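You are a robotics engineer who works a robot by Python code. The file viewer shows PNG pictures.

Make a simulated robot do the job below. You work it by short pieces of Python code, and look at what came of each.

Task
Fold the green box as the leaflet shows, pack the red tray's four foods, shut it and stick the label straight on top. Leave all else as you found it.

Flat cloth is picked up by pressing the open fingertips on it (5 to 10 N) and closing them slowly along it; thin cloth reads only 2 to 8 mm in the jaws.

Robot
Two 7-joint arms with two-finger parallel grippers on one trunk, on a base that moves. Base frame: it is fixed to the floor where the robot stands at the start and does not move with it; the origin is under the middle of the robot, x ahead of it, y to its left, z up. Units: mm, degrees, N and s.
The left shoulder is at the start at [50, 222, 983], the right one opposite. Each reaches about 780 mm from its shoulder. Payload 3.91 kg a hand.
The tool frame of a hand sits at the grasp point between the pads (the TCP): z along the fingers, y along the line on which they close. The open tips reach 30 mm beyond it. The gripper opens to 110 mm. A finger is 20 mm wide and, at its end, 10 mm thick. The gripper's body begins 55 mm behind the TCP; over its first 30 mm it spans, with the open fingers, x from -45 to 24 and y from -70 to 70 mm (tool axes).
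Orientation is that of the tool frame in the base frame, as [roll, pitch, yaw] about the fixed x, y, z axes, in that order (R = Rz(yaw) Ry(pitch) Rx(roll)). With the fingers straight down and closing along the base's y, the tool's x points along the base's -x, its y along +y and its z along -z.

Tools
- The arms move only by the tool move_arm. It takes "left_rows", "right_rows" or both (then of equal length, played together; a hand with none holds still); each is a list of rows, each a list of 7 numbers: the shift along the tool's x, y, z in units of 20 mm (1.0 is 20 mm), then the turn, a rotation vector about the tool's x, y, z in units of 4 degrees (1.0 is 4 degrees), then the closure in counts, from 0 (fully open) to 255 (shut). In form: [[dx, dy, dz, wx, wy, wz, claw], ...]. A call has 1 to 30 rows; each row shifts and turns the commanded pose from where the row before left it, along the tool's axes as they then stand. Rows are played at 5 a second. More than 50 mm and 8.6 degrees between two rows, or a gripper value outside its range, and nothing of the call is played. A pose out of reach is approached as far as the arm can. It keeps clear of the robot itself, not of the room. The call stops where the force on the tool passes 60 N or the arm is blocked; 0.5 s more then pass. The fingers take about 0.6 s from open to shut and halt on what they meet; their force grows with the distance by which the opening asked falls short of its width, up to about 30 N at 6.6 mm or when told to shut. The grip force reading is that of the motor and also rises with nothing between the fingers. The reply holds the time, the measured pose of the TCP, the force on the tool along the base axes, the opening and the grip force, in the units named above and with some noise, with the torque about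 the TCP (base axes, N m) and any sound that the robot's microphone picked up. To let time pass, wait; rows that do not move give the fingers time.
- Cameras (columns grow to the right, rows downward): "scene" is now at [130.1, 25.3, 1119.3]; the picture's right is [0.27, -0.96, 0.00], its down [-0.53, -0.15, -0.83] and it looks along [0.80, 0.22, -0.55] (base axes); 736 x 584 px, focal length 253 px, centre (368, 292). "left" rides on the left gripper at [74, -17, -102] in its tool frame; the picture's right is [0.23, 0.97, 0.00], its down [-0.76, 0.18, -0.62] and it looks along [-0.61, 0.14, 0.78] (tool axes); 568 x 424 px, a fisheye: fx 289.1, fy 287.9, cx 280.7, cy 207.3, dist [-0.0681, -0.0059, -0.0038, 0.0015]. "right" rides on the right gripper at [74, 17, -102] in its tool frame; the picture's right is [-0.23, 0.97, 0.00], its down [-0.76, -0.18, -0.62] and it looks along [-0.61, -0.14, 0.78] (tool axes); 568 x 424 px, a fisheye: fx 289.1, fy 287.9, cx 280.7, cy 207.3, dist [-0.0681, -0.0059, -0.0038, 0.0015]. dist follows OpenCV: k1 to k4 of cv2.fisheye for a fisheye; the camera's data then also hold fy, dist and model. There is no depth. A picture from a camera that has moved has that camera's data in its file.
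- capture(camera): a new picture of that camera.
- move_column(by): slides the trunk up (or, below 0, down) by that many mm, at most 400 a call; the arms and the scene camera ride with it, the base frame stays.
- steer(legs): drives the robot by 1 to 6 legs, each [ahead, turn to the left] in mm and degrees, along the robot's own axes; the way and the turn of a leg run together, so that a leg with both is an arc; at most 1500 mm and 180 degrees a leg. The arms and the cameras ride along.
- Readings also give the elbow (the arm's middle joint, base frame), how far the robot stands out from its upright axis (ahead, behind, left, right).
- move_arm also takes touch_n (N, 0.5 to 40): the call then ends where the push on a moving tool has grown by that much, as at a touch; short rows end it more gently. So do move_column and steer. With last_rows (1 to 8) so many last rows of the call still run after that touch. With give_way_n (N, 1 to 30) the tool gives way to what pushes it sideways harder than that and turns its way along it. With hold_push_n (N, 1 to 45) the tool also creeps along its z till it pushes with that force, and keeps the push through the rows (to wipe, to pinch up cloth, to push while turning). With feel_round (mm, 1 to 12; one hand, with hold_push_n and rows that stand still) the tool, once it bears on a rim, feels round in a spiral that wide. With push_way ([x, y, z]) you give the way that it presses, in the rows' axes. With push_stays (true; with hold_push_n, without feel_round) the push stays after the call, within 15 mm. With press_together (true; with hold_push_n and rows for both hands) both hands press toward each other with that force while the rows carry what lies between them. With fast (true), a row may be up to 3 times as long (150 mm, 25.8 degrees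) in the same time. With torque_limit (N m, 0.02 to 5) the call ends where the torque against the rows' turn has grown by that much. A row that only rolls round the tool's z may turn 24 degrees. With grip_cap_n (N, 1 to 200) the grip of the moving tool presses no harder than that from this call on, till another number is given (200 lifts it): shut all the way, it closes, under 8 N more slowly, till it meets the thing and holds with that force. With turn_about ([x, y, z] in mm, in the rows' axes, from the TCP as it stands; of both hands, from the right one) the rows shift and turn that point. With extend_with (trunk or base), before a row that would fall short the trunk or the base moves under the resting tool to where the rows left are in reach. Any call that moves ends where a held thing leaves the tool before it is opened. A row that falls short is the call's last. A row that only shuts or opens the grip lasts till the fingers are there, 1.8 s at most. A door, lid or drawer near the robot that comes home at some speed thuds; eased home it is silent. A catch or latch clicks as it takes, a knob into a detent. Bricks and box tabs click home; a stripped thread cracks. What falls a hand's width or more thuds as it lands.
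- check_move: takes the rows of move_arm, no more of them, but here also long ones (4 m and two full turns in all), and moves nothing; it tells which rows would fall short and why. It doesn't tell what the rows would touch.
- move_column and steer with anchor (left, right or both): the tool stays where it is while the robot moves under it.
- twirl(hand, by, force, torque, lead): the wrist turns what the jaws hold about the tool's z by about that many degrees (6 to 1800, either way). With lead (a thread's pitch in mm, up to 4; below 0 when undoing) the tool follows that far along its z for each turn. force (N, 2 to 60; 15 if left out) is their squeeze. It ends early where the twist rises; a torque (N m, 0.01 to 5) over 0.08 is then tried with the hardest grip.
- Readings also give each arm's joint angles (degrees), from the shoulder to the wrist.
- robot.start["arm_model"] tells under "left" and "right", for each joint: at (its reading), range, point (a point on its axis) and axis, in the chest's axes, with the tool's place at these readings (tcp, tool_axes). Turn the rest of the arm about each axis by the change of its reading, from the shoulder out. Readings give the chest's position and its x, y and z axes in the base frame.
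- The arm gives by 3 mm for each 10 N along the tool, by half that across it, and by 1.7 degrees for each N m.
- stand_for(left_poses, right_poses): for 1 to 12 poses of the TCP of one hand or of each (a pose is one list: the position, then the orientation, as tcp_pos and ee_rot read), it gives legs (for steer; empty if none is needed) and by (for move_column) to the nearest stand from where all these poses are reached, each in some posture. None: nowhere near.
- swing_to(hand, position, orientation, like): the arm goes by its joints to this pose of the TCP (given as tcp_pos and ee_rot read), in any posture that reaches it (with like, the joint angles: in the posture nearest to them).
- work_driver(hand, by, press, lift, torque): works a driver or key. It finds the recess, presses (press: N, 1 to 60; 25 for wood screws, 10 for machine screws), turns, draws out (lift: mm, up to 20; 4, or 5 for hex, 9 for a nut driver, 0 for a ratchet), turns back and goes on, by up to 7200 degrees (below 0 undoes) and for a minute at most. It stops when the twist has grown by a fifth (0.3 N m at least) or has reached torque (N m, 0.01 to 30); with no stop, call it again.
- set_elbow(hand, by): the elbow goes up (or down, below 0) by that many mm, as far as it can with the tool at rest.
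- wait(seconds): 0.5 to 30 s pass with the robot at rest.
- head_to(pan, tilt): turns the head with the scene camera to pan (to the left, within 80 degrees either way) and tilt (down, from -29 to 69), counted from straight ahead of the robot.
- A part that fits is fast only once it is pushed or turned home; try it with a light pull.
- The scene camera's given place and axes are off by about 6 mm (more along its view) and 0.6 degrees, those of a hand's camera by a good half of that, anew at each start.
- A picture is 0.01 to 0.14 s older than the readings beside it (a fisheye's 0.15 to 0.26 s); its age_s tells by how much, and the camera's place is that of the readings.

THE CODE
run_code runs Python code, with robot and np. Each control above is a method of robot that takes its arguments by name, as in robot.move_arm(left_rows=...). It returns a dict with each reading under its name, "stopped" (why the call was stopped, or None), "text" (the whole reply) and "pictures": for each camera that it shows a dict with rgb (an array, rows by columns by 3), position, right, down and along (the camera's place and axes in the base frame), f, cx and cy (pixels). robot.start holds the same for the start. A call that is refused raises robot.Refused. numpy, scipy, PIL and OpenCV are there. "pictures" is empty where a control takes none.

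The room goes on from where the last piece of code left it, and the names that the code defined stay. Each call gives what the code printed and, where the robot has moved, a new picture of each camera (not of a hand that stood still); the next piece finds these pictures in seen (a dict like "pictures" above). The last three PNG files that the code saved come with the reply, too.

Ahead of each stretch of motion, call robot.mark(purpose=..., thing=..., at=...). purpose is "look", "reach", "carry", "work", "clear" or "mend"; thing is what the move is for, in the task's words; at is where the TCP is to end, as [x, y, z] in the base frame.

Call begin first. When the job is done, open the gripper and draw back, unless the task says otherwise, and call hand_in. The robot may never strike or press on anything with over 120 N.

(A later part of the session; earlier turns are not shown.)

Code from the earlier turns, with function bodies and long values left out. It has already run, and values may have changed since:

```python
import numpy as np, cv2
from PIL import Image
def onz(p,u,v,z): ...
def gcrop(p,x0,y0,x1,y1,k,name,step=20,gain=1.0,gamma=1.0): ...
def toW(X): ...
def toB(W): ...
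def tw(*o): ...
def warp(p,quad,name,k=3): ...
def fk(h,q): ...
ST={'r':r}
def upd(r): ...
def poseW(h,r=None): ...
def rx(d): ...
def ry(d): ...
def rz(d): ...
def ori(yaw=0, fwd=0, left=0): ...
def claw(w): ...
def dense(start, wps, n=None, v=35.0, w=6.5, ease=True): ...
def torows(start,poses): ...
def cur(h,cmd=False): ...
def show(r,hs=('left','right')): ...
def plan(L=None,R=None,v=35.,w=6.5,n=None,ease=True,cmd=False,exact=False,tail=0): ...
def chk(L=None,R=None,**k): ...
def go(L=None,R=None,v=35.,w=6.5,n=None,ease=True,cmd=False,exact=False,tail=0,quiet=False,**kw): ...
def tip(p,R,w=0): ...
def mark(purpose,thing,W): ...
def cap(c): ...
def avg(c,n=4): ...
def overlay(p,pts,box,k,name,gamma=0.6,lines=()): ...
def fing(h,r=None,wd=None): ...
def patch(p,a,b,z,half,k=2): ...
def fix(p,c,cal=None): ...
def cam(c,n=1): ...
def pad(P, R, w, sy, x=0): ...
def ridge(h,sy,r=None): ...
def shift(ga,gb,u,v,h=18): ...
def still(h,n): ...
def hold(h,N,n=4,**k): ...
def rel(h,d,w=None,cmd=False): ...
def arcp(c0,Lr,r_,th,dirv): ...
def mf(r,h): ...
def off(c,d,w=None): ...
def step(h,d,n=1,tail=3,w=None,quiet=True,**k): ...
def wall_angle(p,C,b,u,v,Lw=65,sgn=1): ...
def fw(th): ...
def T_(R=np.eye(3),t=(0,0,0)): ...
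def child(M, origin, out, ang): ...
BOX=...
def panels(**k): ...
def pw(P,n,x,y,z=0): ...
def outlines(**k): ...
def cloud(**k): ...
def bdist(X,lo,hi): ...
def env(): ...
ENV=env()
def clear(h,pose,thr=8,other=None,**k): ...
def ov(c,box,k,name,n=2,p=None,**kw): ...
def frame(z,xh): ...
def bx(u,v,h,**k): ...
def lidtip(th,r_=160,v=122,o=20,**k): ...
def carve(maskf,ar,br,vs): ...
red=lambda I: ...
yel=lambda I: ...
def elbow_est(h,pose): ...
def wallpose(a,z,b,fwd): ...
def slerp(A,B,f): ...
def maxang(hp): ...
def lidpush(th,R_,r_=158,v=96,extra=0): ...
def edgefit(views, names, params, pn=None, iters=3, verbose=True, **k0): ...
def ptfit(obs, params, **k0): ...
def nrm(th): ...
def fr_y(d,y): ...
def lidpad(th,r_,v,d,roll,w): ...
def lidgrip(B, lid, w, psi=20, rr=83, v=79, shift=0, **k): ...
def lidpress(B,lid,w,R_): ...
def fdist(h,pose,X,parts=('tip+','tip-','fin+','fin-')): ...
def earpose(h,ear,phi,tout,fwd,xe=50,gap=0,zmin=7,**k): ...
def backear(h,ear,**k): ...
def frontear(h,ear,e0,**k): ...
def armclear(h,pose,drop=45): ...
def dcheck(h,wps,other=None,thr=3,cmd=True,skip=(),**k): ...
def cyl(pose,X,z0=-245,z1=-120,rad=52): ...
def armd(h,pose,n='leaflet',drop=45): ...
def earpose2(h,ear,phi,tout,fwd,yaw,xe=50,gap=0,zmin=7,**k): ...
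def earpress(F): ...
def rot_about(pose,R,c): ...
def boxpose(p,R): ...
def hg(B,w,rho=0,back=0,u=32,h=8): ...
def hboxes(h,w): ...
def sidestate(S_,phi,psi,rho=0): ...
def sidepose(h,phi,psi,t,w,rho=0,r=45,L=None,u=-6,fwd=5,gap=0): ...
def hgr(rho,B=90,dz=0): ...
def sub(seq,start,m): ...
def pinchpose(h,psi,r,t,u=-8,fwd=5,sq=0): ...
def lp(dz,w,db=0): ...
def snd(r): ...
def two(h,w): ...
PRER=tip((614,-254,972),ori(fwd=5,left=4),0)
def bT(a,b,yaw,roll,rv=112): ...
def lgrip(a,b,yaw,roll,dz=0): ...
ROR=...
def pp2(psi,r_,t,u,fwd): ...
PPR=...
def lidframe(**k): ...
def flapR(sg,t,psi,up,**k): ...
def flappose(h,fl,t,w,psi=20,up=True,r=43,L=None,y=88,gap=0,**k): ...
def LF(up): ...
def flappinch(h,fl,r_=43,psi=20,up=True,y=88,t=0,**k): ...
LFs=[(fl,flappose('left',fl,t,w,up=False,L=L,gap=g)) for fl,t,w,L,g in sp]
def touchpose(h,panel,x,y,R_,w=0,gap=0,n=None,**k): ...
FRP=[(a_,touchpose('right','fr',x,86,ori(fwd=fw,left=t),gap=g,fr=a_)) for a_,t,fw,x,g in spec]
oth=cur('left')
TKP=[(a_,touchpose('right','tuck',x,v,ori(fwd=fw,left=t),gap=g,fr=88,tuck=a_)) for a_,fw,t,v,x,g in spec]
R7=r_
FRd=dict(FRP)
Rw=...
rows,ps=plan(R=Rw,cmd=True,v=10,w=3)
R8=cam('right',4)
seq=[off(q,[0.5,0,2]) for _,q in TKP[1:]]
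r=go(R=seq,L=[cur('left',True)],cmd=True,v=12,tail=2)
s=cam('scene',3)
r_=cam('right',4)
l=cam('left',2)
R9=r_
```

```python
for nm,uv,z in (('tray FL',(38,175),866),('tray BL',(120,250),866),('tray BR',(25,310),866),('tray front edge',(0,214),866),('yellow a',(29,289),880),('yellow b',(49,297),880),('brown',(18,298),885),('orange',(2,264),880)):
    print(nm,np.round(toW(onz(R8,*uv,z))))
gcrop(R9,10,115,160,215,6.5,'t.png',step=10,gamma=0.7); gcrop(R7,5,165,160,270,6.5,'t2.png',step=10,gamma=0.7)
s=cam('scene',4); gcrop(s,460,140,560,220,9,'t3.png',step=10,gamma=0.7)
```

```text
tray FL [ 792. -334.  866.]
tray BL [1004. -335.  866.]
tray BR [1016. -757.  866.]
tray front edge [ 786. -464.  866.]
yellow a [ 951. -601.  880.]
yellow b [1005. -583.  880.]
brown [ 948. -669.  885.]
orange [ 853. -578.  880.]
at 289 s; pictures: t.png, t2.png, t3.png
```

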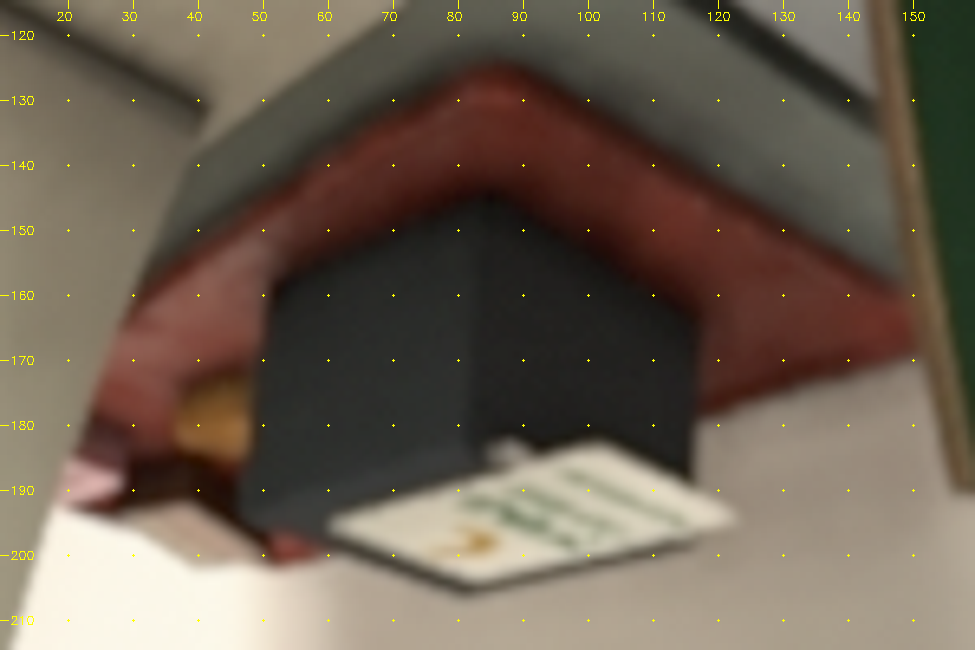

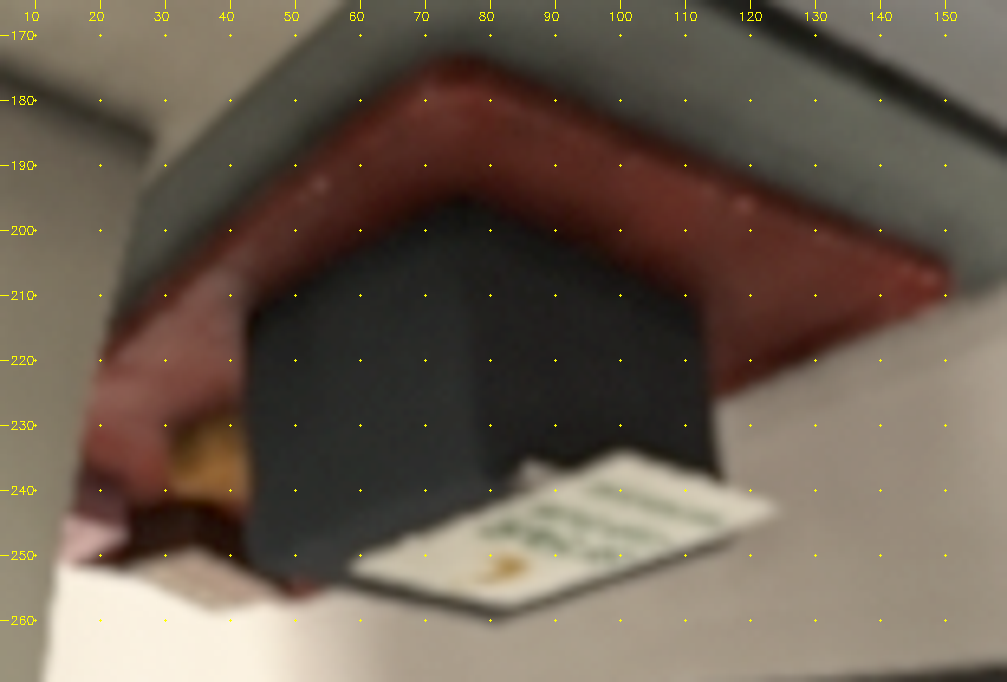

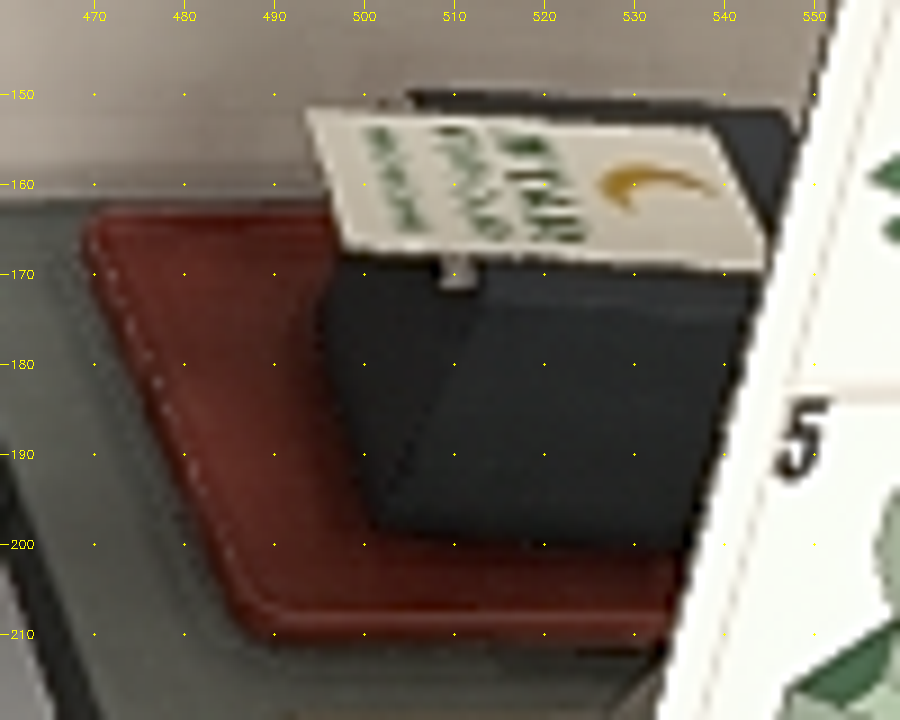

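```python
for n_ in ('S','P1','P2','P3','P4','P5','S6'):
    p=globals()[n_]; print(n_,np.round(toW(np.array(p['position']))),np.round(toW(np.array(p['along'])),2))
ims=[np.clip(255*(np.asarray(globals()[n_]['rgb'])/255.)**0.7,0,255).astype(np.uint8) for n_ in ('P1','P2','P3','P4')]
Image.fromarray(np.vstack([np.hstack(ims[:2]),np.hstack(ims[2:])])).save('t.png')
am=robot.start['arm_model']['left']; print({k:(v if k!='joints' else None) for k,v in am.items()} if isinstance(am,dict) else am)
```

```text
S [ 132.  -11. 1119.] [ 0.8  0.  -0.6]
P1 [ 112.  -74. 1134.] [ 0.7 -0.6 -0.4]
P2 [ 112.  -74. 1383.] [ 0.7 -0.6 -0.4]
P3 [ 136.  -11. 1418.] [ 1.  -0.  -0.1]
P4 [  30. -103. 1366.] [-0.1 -0.8 -0.6]
P5 [ 111.  -31. 1337.] [ 0.6 -0.2 -0.8]
S6 [ 251.  -32. 1339.] [ 0.6 -0.  -0.8]
{'at': [117.21, 59.54, -80.74, 109.34, 115.81, -115.17, 56.83], 'range': [[-66.0, 170.0], [-23.0, 147.0], [-147.0, 147.0], [2.0, 144.0], [-164.0, 164.0], [-115.0, 115.0], [-172.0, 172.0]], 'point': [[50.0, 157.8, 0.0], [50.0, 222.2, 0.0], [90.3, 299.2, 20.7], [197.8, 468.8, 79.6], [256.5, 411.9, 126.7], [353.5, 263.5, 210.0], [353.5, 263.5, 155.0]], 'axis': [[0.0, -1.0, 0.0], [-0.4572, 0.0, 0.8893], [-0.4509, -0.862, -0.2318], [0.5747, -0.0816, -0.8143], [-0.4951, 0.7576, -0.4254], [-0.8368, -0.5475, -0.0009], [-0.0008, -0.0004, 1.0]], 'slides': [False, False, False, False, False, False, False], 'tcp': [353.6, 263.6, 20.0], 'tool_axes': [[-1.0, -0.0004, -0.0008], [-0.0004, 1.0, 0.0004], [0.0008, 0.0004, -1.0]]}
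at 289 s; pictures: t.png
```

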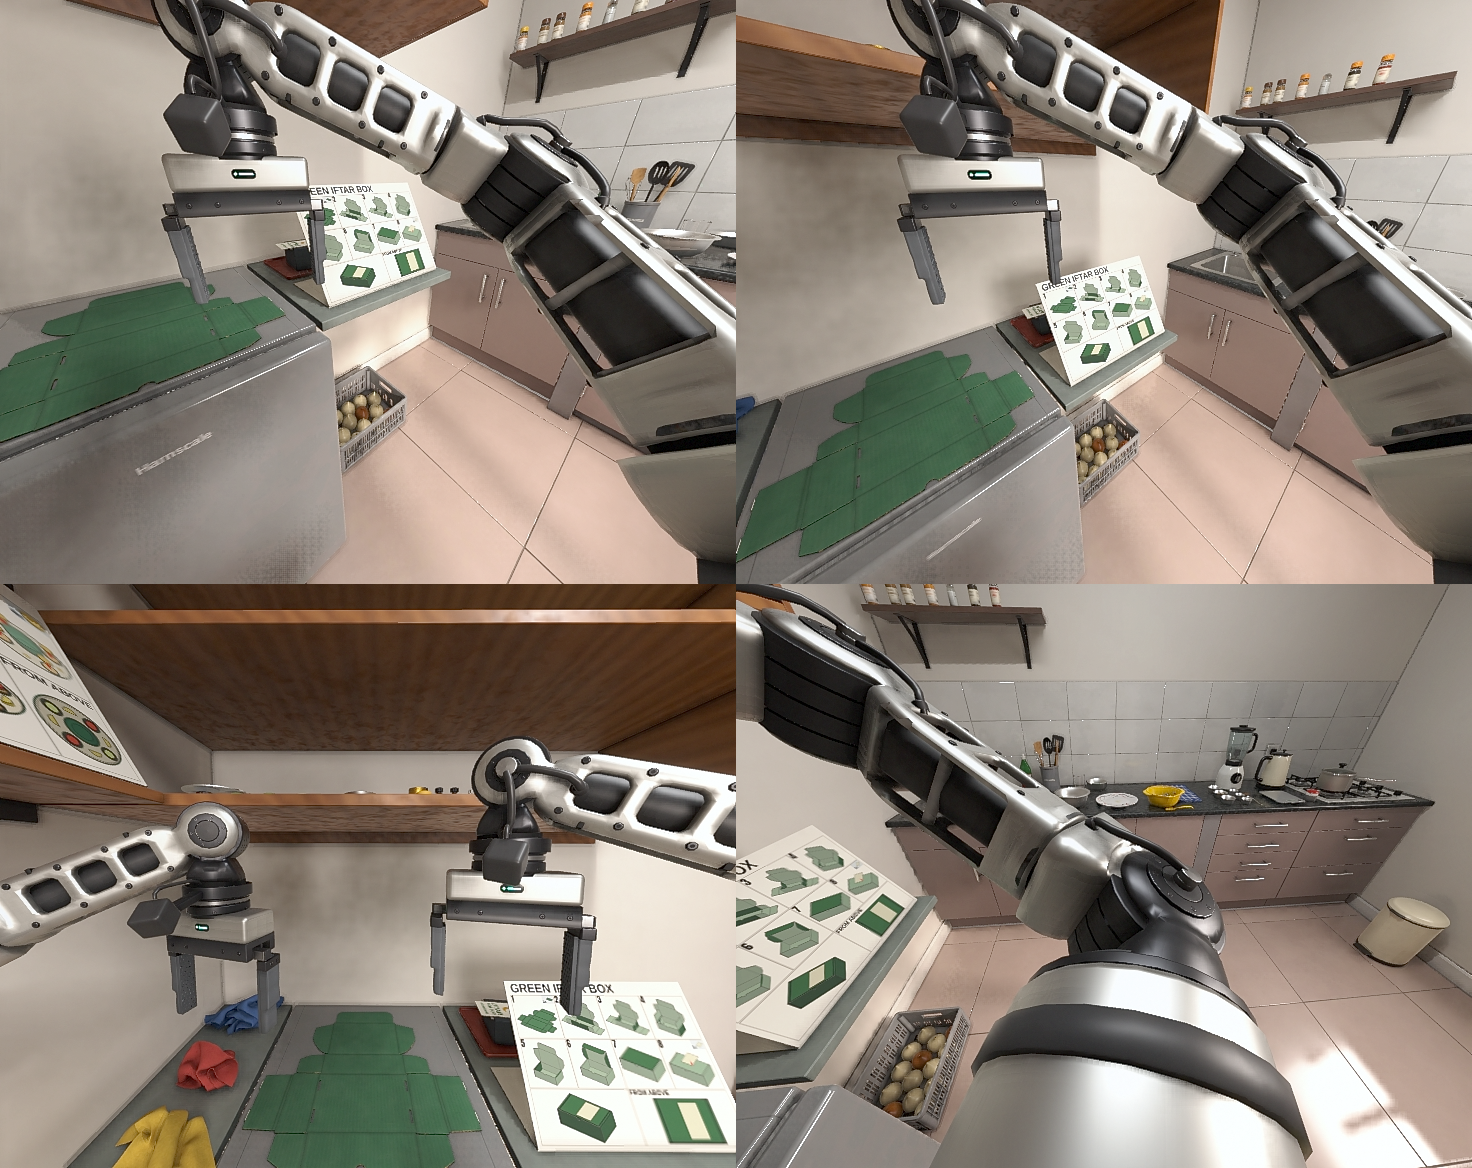

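```python
from scipy.spatial.transform import Rotation as Rot
AM=robot.start['arm_model']
def fk(h,q,ch=None):
    m=AM[h]; T=np.eye(4); pts=[];ax=[]
    for p,a_,d in zip(m['point'],m['axis'],np.radians(np.array(q,float)-np.array(m['at']))):
        p=np.array(p);a_=np.array(a_)/np.linalg.norm(a_); pts.append(T[:3,:3]@p+T[:3,3]); ax.append(T[:3,:3]@a_)
        R_=Rot.from_rotvec(a_*d).as_matrix(); T=T@T_(R_,p-R_@p)
    p=T[:3,:3]@np.array(m['tcp'])+T[:3,3]; R_=T[:3,:3]@np.array(m['tool_axes']).T
    if ch is None: ch=chestW()
    c,Rc=ch; return Rc@p+c,Rc@R_,np.array(pts)@Rc.T+c,np.array(ax)@Rc.T
def chestW():
    r=ST['r']; return toW(r['chest position']),np.array([toW(x) for x in r['chest axes']]).T
def track(h,q,poses,ch=None,pull=0,qref=None,Wt=None):
    q=np.array(q,float); out=[]; lim=np.array(AM[h]['range']); Wi=np.diag(np.ones(7) if Wt is None else Wt)
    for P in poses:
        for it in range(8):
            p,R_,pts,ax=fk(h,q,ch); e=np.r_[(P[0]-p)/1000,Rot.from_matrix(P[1]@R_.T).as_rotvec()]
            J=np.vstack([np.cross(ax,(p-pts)/1000).T,ax.T]); Jp=Wi@J.T@np.linalg.inv(J@Wi@J.T+1e-5*np.eye(6)); dq=Jp@e
            if pull and it==0: dq+=(np.eye(7)-Jp@J)@(pull*np.radians(qref-q))
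            q=np.clip(q+np.degrees(dq),lim[:,0],lim[:,1])
        out.append(q.copy())
    return out
def swivel(h,q,ch=None):
    p,R_,pts,ax=fk(h,q,ch); S_,E,W_=pts[1],pts[3],pts[5]; e=(W_-S_)/np.linalg.norm(W_-S_); o=np.cross([0,0,1],e)*(1 if h=='left' else -1); o/=np.linalg.norm(o); up=np.cross(e,o)*(1 if h=='left' else -1)
    return np.degrees(np.arctan2((E-S_)@up,(E-S_)@o))
r=ST['r']
for h in ('left','right'):
    p,R_,pts,ax=fk(h,r[h+'_joint angles']); print(h,np.round(p-poseW(h)[0],1),np.round(np.degrees(Rot.from_matrix(R_@poseW(h)[1].T).magnitude()),2),np.round(pts[3]-toW(r[h+'_elbow']),1),round(swivel(h,r[h+'_joint angles'])))
def dens(st,wps): return dense(st,wps,None,10,3,False)
tests=[([99,7,-82,42,-86,78,-142],[off(q,[0.5,0,2]) for _,q in TKP[1:]],[105,15,-100,97,-117,78,-94]),
       ([83,29,-75,57,-71,74,-154],[q for _,q in FRP[1:]],[96,24,-94,99,-121,72,-96]),
       ([96,24,-94,99,-121,72,-96],Rw,[99,7,-82,42,-86,78,-142]),
       ([86,43,-84,101,-89,76,-122],[q for q,_ in ROR]+PPR[:4],[84,26,-100,107,-135,77,-90]),
       ([87,23,-92,85,-92,87,-28],[tip((614,-170,958),ori(yaw=-50,fwd=3,left=2),8),PRER],[91,50,-85,98,-89,90,-132])]
for q0,wps,q1 in tests:
    p,R_,_,_=fk('right',q0); qs=track('right',q0,dens((p,R_,0),wps)); print(round(swivel('right',q0)),'pred',np.round(qs[-1]),round(swivel('right',qs[-1])),'real',q1,round(swivel('right',q1)))
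```

```text
left [-0.6  0.5 -0.4] 0.11 [-1.3 -0.9  0.1] -23
right [-1.   0.2  0.8] 0.1 [ 1.3 -0.7 -0.6] 15
Traceback (most recent call last):
  File "code155", line 37, in <module>
    p,R_,_,_=fk('right',q0); qs=track('right',q0,dens((p,R_,0),wps)); print(round(swivel('right',q0)),'pred',np.round(qs[-1]),round(swivel('right',qs[-1])),'real',q1,round(swivel('right',q1)))
                                ~~~~~^^^^^^^^^^^^^^^^^^^^^^^^^^^^^^^
  File "code155", line 16, in track
    for P in poses:
             ^^^^^
TypeError: 'int' object is not iterable
at 289 s; pictures: none, as the robot has not moved
```

```python
import inspect
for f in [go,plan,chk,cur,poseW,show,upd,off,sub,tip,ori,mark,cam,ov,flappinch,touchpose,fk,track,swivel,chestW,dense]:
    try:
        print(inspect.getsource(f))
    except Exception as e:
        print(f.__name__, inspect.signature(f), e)
print(BOX)
```

```text
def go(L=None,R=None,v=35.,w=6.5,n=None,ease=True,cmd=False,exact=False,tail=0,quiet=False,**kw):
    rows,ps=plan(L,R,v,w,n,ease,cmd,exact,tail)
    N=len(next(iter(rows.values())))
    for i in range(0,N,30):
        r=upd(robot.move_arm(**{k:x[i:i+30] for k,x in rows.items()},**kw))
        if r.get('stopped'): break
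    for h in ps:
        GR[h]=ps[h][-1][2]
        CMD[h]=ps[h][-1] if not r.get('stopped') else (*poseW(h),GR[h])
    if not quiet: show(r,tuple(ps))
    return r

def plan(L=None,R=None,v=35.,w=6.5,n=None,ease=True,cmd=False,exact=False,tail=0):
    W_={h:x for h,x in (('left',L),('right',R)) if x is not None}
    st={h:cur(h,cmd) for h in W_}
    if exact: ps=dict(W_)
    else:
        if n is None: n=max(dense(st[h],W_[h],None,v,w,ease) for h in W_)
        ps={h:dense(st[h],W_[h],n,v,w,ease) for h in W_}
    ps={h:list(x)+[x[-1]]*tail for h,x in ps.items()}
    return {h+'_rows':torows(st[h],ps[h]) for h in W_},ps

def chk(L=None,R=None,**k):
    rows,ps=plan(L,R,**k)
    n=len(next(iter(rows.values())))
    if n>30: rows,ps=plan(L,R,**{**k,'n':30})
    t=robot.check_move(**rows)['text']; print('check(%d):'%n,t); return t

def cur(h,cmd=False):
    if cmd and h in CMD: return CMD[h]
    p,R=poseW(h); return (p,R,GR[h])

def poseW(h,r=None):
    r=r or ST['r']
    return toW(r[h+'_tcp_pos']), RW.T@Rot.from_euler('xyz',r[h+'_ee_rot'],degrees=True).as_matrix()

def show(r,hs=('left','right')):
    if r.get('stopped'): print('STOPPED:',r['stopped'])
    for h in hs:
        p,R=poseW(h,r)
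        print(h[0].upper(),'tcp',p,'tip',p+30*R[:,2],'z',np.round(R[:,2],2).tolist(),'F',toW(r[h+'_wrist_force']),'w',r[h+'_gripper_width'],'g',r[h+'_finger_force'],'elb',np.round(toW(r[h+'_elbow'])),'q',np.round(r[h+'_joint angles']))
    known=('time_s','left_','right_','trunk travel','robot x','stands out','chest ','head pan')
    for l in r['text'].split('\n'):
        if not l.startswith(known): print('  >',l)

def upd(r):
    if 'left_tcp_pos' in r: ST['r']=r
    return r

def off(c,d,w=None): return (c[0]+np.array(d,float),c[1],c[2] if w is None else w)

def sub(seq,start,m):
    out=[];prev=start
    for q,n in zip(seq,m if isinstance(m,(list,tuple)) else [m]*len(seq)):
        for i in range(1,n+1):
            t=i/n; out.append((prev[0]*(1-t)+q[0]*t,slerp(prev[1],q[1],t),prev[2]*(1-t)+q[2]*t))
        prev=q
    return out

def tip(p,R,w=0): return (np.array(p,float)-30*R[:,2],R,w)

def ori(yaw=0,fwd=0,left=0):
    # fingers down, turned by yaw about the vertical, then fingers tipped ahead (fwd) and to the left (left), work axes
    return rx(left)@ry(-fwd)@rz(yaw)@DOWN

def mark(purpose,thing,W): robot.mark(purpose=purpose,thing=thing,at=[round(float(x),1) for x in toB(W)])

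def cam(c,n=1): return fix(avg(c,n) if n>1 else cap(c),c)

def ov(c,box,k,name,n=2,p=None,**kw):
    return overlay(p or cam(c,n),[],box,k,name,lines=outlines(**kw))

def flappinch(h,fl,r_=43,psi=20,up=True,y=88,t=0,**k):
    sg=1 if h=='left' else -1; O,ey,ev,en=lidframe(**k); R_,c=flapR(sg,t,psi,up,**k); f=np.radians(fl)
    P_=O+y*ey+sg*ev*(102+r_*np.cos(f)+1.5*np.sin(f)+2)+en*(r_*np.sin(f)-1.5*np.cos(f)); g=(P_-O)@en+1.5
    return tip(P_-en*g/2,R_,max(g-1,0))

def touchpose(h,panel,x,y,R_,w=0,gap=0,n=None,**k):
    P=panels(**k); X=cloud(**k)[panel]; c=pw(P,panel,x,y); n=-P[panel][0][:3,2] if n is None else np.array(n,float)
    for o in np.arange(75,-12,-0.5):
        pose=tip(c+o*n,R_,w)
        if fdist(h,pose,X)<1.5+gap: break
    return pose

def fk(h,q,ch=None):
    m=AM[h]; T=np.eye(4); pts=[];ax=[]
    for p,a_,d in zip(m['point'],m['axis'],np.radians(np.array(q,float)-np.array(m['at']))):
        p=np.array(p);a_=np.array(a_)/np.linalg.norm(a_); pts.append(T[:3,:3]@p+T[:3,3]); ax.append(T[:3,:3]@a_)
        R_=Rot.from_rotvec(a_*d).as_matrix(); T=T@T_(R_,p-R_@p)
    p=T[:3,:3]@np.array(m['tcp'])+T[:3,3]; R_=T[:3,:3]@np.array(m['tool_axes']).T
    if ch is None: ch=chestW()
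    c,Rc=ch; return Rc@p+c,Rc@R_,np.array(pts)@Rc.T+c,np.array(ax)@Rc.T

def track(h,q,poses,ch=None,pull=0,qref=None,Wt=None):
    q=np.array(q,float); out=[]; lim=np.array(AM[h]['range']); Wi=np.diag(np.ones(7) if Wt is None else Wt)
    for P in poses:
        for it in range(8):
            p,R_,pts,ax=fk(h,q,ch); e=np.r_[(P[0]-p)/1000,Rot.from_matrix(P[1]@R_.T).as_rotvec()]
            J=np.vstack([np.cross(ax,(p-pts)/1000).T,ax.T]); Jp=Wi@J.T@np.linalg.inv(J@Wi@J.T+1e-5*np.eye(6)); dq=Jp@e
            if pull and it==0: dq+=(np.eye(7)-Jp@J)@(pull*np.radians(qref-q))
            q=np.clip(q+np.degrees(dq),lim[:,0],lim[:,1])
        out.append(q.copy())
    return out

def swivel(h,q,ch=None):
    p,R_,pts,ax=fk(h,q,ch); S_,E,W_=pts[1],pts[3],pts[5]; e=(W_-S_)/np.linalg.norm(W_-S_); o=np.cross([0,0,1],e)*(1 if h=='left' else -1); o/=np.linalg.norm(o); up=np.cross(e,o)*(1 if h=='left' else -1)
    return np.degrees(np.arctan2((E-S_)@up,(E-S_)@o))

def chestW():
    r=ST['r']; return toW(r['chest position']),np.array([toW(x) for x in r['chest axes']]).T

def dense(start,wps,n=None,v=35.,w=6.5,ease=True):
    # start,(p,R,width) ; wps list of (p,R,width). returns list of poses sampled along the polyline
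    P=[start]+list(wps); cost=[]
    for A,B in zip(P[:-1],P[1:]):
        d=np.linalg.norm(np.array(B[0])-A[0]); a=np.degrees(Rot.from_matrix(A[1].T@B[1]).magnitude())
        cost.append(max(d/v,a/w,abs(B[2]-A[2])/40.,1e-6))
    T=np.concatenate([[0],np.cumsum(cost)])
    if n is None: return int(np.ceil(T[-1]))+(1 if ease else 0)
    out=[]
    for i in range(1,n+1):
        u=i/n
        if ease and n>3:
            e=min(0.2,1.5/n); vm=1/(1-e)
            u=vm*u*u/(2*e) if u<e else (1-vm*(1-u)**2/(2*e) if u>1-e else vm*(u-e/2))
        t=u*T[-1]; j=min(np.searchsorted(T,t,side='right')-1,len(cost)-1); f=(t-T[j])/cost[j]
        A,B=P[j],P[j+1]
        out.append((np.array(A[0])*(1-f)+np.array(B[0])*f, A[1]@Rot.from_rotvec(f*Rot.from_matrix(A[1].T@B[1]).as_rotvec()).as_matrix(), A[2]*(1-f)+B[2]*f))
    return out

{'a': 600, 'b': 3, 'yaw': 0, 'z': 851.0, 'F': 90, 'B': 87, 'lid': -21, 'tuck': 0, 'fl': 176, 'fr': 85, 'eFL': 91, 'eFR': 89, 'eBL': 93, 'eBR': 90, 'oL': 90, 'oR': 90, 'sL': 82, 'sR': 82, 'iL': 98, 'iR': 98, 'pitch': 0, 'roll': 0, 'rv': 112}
at 289 s; pictures: none, as the robot has not moved
```

```python
from PIL import Image
for c in ['scene','left','right']:
    p=cam(c,2)
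    im=Image.fromarray(np.clip(p['rgb'],0,255).astype(np.uint8))
    im=im.resize((im.width*2,im.height*2),Image.LANCZOS); im.save(c+'_now.png')
show(ST['r'])
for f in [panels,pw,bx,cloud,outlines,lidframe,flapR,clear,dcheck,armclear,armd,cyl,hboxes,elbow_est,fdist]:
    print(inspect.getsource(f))
print(ENV.keys(), len(TKP), len(LFs))
for x in TKP: print(np.round(x[0]+30*x[1][:,2],1), np.round(x[1][:,2],2), x[2])
for x in LFs: print(np.round(x[0]+30*x[1][:,2],1), np.round(x[1][:,2],2), x[2])
```

```text
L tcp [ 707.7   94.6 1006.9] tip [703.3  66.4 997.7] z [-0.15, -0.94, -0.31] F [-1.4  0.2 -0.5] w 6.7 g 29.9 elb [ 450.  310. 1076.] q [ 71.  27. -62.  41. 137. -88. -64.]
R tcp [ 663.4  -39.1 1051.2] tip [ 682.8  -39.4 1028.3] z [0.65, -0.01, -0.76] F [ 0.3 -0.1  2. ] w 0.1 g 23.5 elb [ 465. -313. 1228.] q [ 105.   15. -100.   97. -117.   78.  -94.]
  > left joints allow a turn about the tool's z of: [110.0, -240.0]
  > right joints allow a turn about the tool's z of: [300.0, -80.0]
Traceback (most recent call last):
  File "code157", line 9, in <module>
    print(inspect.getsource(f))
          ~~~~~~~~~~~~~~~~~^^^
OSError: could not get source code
at 289 s; pictures: scene_now.png, left_now.png, right_now.png
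```

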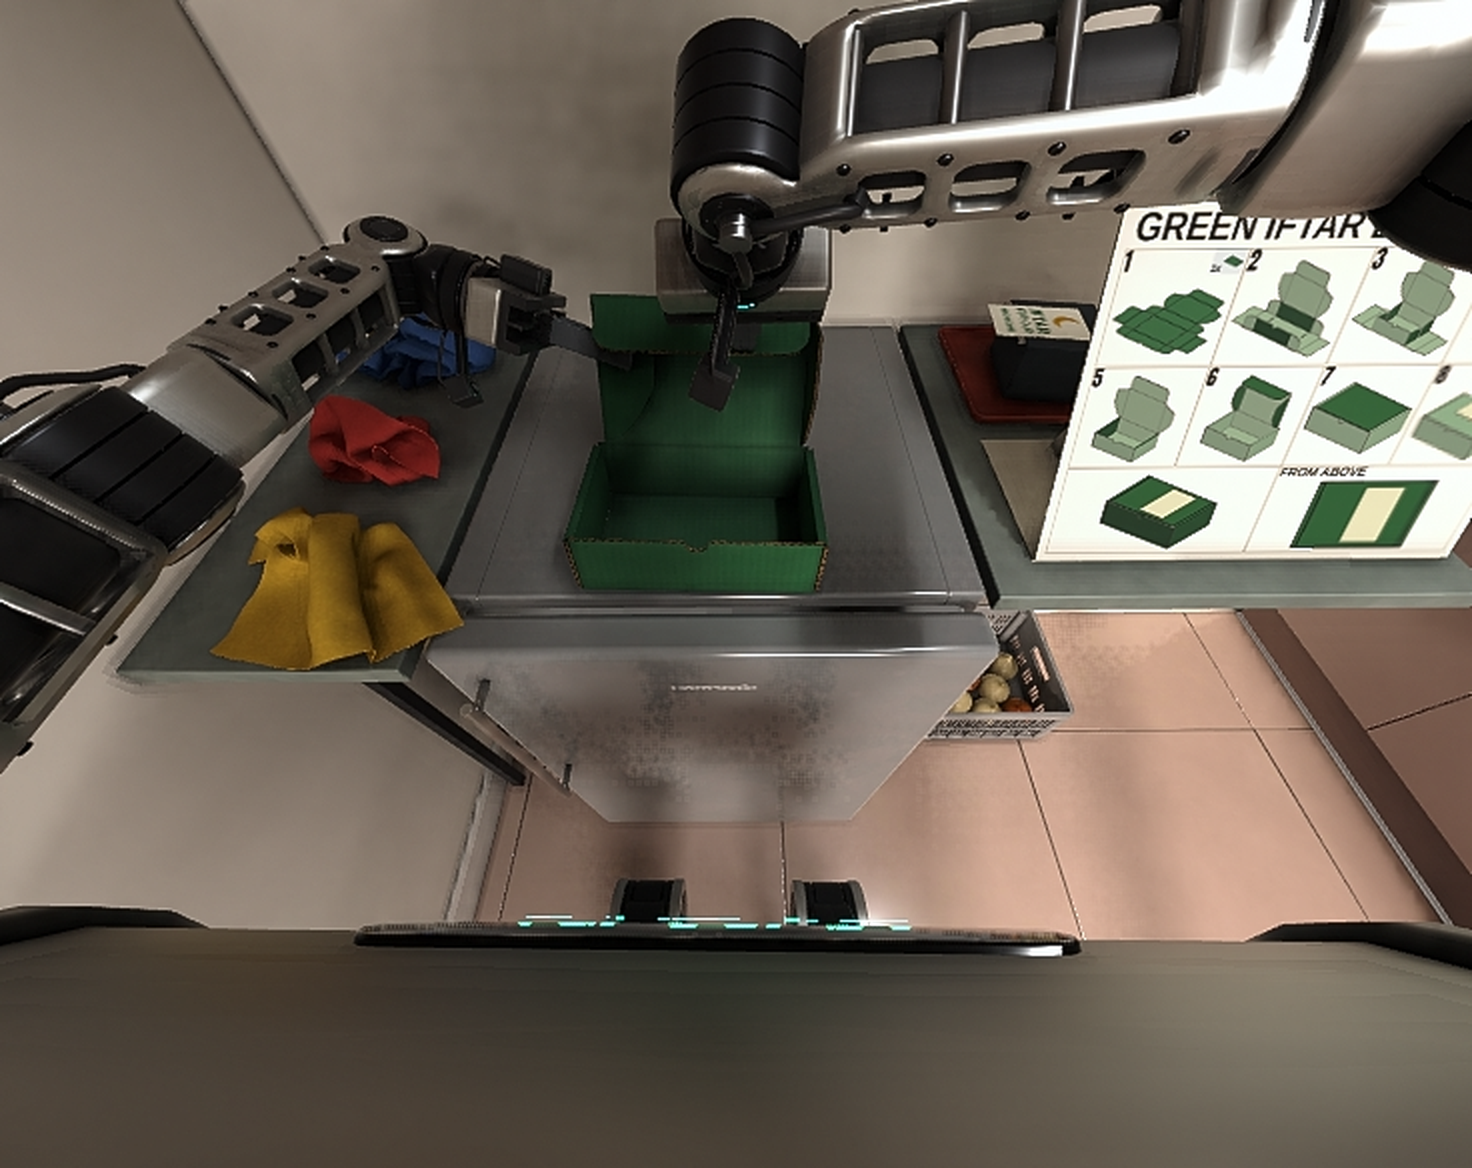

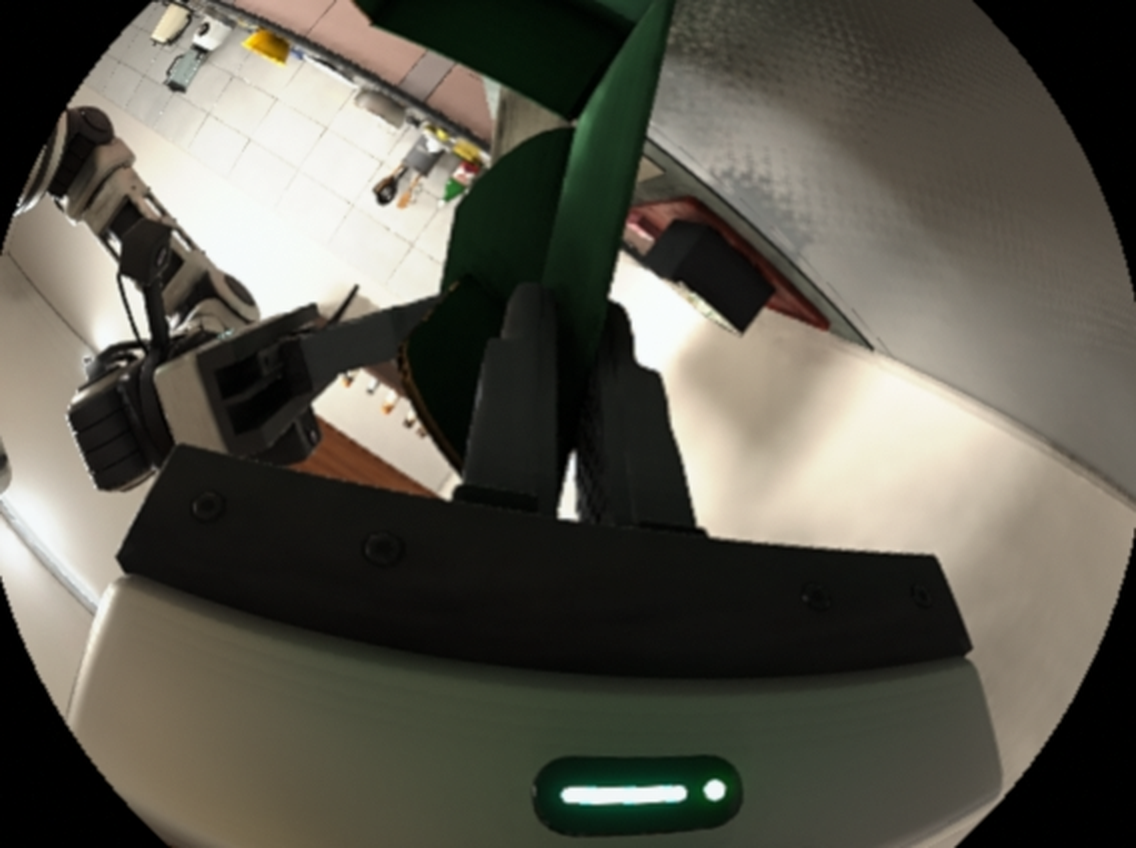

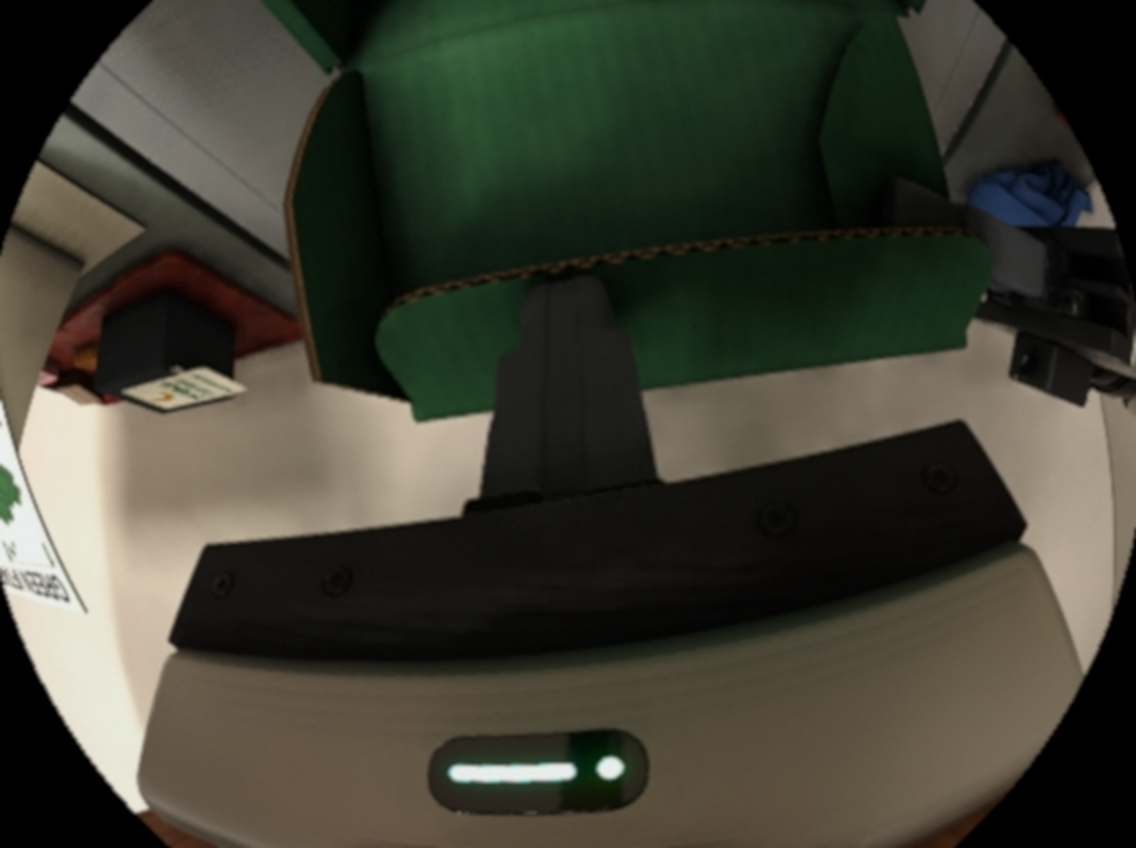

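```python
for x in TKP: print(x[0], np.round(x[1][0]+30*x[1][1][:,2],1), np.round(x[1][1][:,2],2), x[1][2])
for x in LFs:
    try: print(np.round(x[0]+30*x[1][:,2],1), np.round(x[1][:,2],2), x[2])
    except Exception as e: print(x)
P=panels()
for k,v in P.items(): print(k, np.round(v[0][:3,3],1), np.round(v[0][:3,:3],2).T.tolist(), v[1:])
```

```text
0 [ 784.3  -61.  1060.4] [ 0.3  0.3 -0.9] 0
18 [ 752.2  -59.  1079.4] [ 0.3  0.3 -0.9] 0
38 [ 729.2  -57.  1083.8] [ 0.3  0.2 -0.9] 0
58 [ 711.5  -54.  1081.9] [ 0.3  0.2 -0.9] 0
78 [ 695.4  -51.  1073. ] [ 0.3  0.1 -0.9] 0
98 [ 684.8  -48.  1058.7] [ 0.4  0.1 -0.9] 0
118 [ 680.5  -45.  1039.6] [ 0.5  0.  -0.8] 0
136 [ 682.7  -43.  1023.9] [ 0.6  0.  -0.8] 0
(17.352891601438856, (array([716.6, 199.5, 997.2]), array([[-0.6,  0.7,  0.4],
       [ 0.3,  0.7, -0.7],
       [-0.8, -0.3, -0.6]]), 50))
(20.352891601438856, (array([711.8, 194.5, 998.8]), array([[-0.6,  0.7,  0.4],
       [ 0.3,  0.7, -0.7],
       [-0.8, -0.3, -0.6]]), 50))
(32, (array([ 702.8,  189.7, 1002.9]), array([[-0.6,  0.7,  0.4],
       [ 0.3,  0.7, -0.7],
       [-0.8, -0.3, -0.6]]), 50))
(45, (array([ 694.9,  183.4, 1006.6]), array([[-0.6,  0.7,  0.4],
       [ 0.3,  0.7, -0.7],
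       [-0.8, -0.3, -0.6]]), 52))
(58, (array([ 690.2,  177.2, 1014.7]), array([[-0.6,  0.7,  0.4],
       [ 0.3,  0.6, -0.7],
       [-0.8, -0.3, -0.5]]), 56))
(73, (array([ 694.4,  166.6, 1012.9]), array([[-0.5,  0.8,  0.3],
       [ 0.3,  0.5, -0.8],
       [-0.8, -0.4, -0.5]]), 60))
(90, (array([ 695.3,  147.6, 1012.4]), array([[-0.5,  0.9,  0.1],
       [ 0.3,  0.2, -0.9],
       [-0.8, -0.4, -0.4]]), 58))
(107, (array([ 694.9,  126.8, 1012.7]), array([[-0.4,  0.9, -0.1],
       [ 0.3,  0.1, -0.9],
       [-0.8, -0.4, -0.3]]), 50))
base [600.   3. 851.] [[1.0, 0.0, 0.0], [0.0, 1.0, 0.0], [0.0, 0.0, 1.0]] (array([[ -69., -112.],
       [  69., -112.],
       [  69.,  112.],
       [ -69.,  112.]]),)
F [531.   3. 851.] [[-0.0, 0.0, 1.0], [-0.0, -1.0, 0.0], [1.0, -0.0, 0.0]] (array([[   0. , -109.5],
       [  65. , -109.5],
       [  65. ,  -10. ],
       [  55. ,    0. ],
       [  65. ,   10. ],
       [  65. ,  109.5],
       [   0. ,  109.5]]),)
B [669.   3. 851.] [[0.05, 0.0, 1.0], [0.0, 1.0, 0.0], [-1.0, 0.0, 0.05]] (array([[   0. , -109.5],
       [  65. , -109.5],
       [  65. ,  109.5],
       [   0. ,  109.5]]),)
eFL [531.  112.5 851. ] [[1.0, -0.02, 0.0], [-0.0, -0.0, 1.0], [-0.02, -1.0, -0.0]] (array([[ 0. ,  3. ],
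       [62. ,  3. ],
       [65. ,  6. ],
       [65. , 50. ],
       [38. , 61. ],
       [ 0. , 63.5]]),)
eFR [ 531.  -106.5  851. ] [[1.0, -0.02, 0.0], [0.0, -0.0, -1.0], [0.02, 1.0, -0.0]] (array([[  0. ,  -3. ],
       [ 62. ,  -3. ],
       [ 65. ,  -6. ],
       [ 65. , -50. ],
       [ 38. , -61. ],
       [  0. , -63.5]]),)
eBL [669.  112.5 851. ] [[-1.0, -0.05, 0.05], [-0.05, 0.0, -1.0], [0.05, -1.0, -0.0]] (array([[  0. ,  -3. ],
       [ 62. ,  -3. ],
       [ 65. ,  -6. ],
       [ 65. , -50. ],
       [ 38. , -61. ],
       [  0. , -63.5]]),)
eBR [ 669.  -106.5  851. ] [[-1.0, -0.0, 0.05], [0.05, 0.0, 1.0], [-0.0, 1.0, -0.0]] (array([[ 0. ,  3. ],
       [62. ,  3. ],
       [65. ,  6. ],
       [65. , 50. ],
       [38. , 61. ],
       [ 0. , 63.5]]),)
lid [672.4   3.  915.9] [[0.41, 0.0, 0.91], [0.0, 1.0, 0.0], [-0.91, 0.0, 0.41]] (array([[   0. , -102. ],
       [ 133.5, -102. ],
       [ 133.5,  102. ],
       [   0. ,  102. ]]),)
tuck [ 726.7    3.  1037.9] [[0.41, 0.0, 0.91], [0.0, 1.0, 0.0], [-0.91, 0.0, 0.41]] (array([[  0., -98.],
       [ 45., -98.],
       [ 57., -93.],
       [ 61., -82.],
       [ 61.,  82.],
       [ 57.,  93.],
       [ 45.,  98.],
       [  0.,  98.]]),)
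fl [672.4 105.  915.9] [[-0.06, -1.0, 0.03], [-0.41, 0.0, -0.91], [0.91, -0.07, -0.41]] (array([[   0.,   -1.],
       [  12.,   -6.],
       [  28.,  -21.],
       [  42.,  -40.],
       [  51.,  -60.],
       [  54.,  -75.],
       [  54., -111.],
       [   0., -128.]]),)
fr [672.4 -99.  915.9] [[-0.91, -0.09, 0.41], [0.41, 0.0, 0.91], [-0.08, 1.0, 0.04]] (array([[  0.,   1.],
       [ 12.,   6.],
       [ 28.,  21.],
       [ 42.,  40.],
       [ 51.,  60.],
       [ 54.,  75.],
       [ 54., 111.],
       [  0., 128.]]),)
oL [600. 115. 851.] [[0.0, 0.0, 1.0], [-1.0, 0.0, 0.0], [-0.0, -1.0, 0.0]] (array([[  0. , -70.5],
       [ 66.5, -70.5],
       [ 66.5,  70.5],
       [  0. ,  70.5]]),)
sL [600.  115.  917.5] [[-0.0, -0.99, 0.14], [-1.0, 0.0, 0.0], [-0.0, -0.14, -0.99]] (array([[  0. , -67. ],
       [  6.5, -67. ],
       [  6.5,  67. ],
       [  0. ,  67. ]]),)
iL [600.  108.6 918.4] [[-0.0, -0.0, -1.0], [-1.0, 0.0, 0.0], [0.0, 1.0, -0.0]] (array([[  0., -67.],
       [ 64., -64.],
       [ 64., -47.],
       [ 67., -47.],
       [ 67., -26.],
       [ 64., -26.],
       [ 64.,  26.],
       [ 67.,  26.],
       [ 67.,  47.],
       [ 64.,  47.],
       [ 64.,  64.],
       [  0.,  67.]]),)
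oR [ 600. -109.  851.] [[0.0, -0.0, 1.0], [1.0, 0.0, 0.0], [-0.0, 1.0, 0.0]] (array([[  0. , -70.5],
       [ 66.5, -70.5],
       [ 66.5,  70.5],
       [  0. ,  70.5]]),)
sR [ 600.  -109.   917.5] [[-0.0, 0.99, 0.14], [1.0, 0.0, 0.0], [-0.0, 0.14, -0.99]] (array([[  0. , -67. ],
       [  6.5, -67. ],
       [  6.5,  67. ],
       [  0. ,  67. ]]),)
iR [ 600.  -102.6  918.4] [[-0.0, 0.0, -1.0], [1.0, 0.0, 0.0], [0.0, -1.0, -0.0]] (array([[  0., -67.],
       [ 64., -64.],
       [ 64., -47.],
       [ 67., -47.],
       [ 67., -26.],
       [ 64., -26.],
       [ 64.,  26.],
       [ 67.,  26.],
       [ 67.,  47.],
       [ 64.,  47.],
       [ 64.,  64.],
       [  0.,  67.]]),)
at 289 s; pictures: none, as the robot has not moved
```

```python
print(AM['right'])
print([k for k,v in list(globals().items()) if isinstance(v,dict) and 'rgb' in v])
print(ST['r']['text'])
ch=chestW()
for q0,wps,q1 in tests:
    p,R_,_,_=fk('right',q0,ch); st=(p,R_,0)
    n=dense(st,wps,None,10,3); ps=dense(st,wps,n,10,3)
    qs=track('right',q0,ps,ch)
    print(q0,'->',np.round(qs[-1]).tolist(),'real',q1,'sw',round(swivel('right',q0,ch)),round(swivel('right',qs[-1],ch)),round(swivel('right',q1,ch)))
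```

```text
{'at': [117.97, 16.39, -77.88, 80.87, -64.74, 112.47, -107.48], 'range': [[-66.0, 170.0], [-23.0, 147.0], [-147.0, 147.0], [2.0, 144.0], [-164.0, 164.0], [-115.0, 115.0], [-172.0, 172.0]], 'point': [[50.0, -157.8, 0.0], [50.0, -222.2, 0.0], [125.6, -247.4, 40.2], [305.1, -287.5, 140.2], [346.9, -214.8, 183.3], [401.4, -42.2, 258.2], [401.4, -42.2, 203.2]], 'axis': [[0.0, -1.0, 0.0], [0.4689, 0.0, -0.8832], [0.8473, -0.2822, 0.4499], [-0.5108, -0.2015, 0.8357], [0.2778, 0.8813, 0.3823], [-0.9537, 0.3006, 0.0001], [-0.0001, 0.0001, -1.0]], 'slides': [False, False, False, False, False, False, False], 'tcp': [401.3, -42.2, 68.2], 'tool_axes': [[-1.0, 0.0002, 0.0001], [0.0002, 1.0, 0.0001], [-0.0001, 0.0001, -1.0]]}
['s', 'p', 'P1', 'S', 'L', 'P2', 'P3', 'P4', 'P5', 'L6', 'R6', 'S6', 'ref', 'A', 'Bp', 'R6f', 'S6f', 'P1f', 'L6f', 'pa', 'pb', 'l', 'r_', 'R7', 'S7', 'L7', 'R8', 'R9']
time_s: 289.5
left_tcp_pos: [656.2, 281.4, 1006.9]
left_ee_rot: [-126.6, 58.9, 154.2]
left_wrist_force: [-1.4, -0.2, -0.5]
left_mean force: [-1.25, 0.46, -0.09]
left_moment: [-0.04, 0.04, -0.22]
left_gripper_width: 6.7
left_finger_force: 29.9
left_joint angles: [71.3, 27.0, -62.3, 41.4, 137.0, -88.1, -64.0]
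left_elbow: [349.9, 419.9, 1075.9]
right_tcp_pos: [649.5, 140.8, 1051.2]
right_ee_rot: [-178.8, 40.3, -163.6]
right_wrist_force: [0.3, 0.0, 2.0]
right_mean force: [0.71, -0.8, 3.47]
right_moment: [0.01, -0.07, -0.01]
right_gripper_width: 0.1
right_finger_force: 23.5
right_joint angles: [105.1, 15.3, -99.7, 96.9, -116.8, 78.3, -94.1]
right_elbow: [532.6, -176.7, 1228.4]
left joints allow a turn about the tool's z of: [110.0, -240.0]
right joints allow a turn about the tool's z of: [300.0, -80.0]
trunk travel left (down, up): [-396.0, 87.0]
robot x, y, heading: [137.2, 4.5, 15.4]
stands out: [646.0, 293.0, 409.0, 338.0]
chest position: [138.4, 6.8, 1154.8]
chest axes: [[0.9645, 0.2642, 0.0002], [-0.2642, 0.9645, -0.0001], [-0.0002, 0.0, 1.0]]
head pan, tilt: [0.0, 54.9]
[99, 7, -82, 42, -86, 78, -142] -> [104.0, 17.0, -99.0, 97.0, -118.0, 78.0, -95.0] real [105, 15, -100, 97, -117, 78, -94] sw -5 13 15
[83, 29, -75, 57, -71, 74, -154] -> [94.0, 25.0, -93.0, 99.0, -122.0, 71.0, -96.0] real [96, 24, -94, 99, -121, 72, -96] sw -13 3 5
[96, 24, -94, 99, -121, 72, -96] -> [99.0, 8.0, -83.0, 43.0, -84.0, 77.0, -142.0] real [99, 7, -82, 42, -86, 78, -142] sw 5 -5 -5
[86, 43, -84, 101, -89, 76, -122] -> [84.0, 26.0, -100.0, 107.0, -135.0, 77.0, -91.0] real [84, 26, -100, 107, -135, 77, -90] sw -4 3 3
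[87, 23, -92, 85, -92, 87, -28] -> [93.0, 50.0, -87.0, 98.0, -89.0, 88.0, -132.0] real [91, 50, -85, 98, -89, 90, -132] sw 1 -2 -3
at 289 s; pictures: none, as the robot has not moved
```

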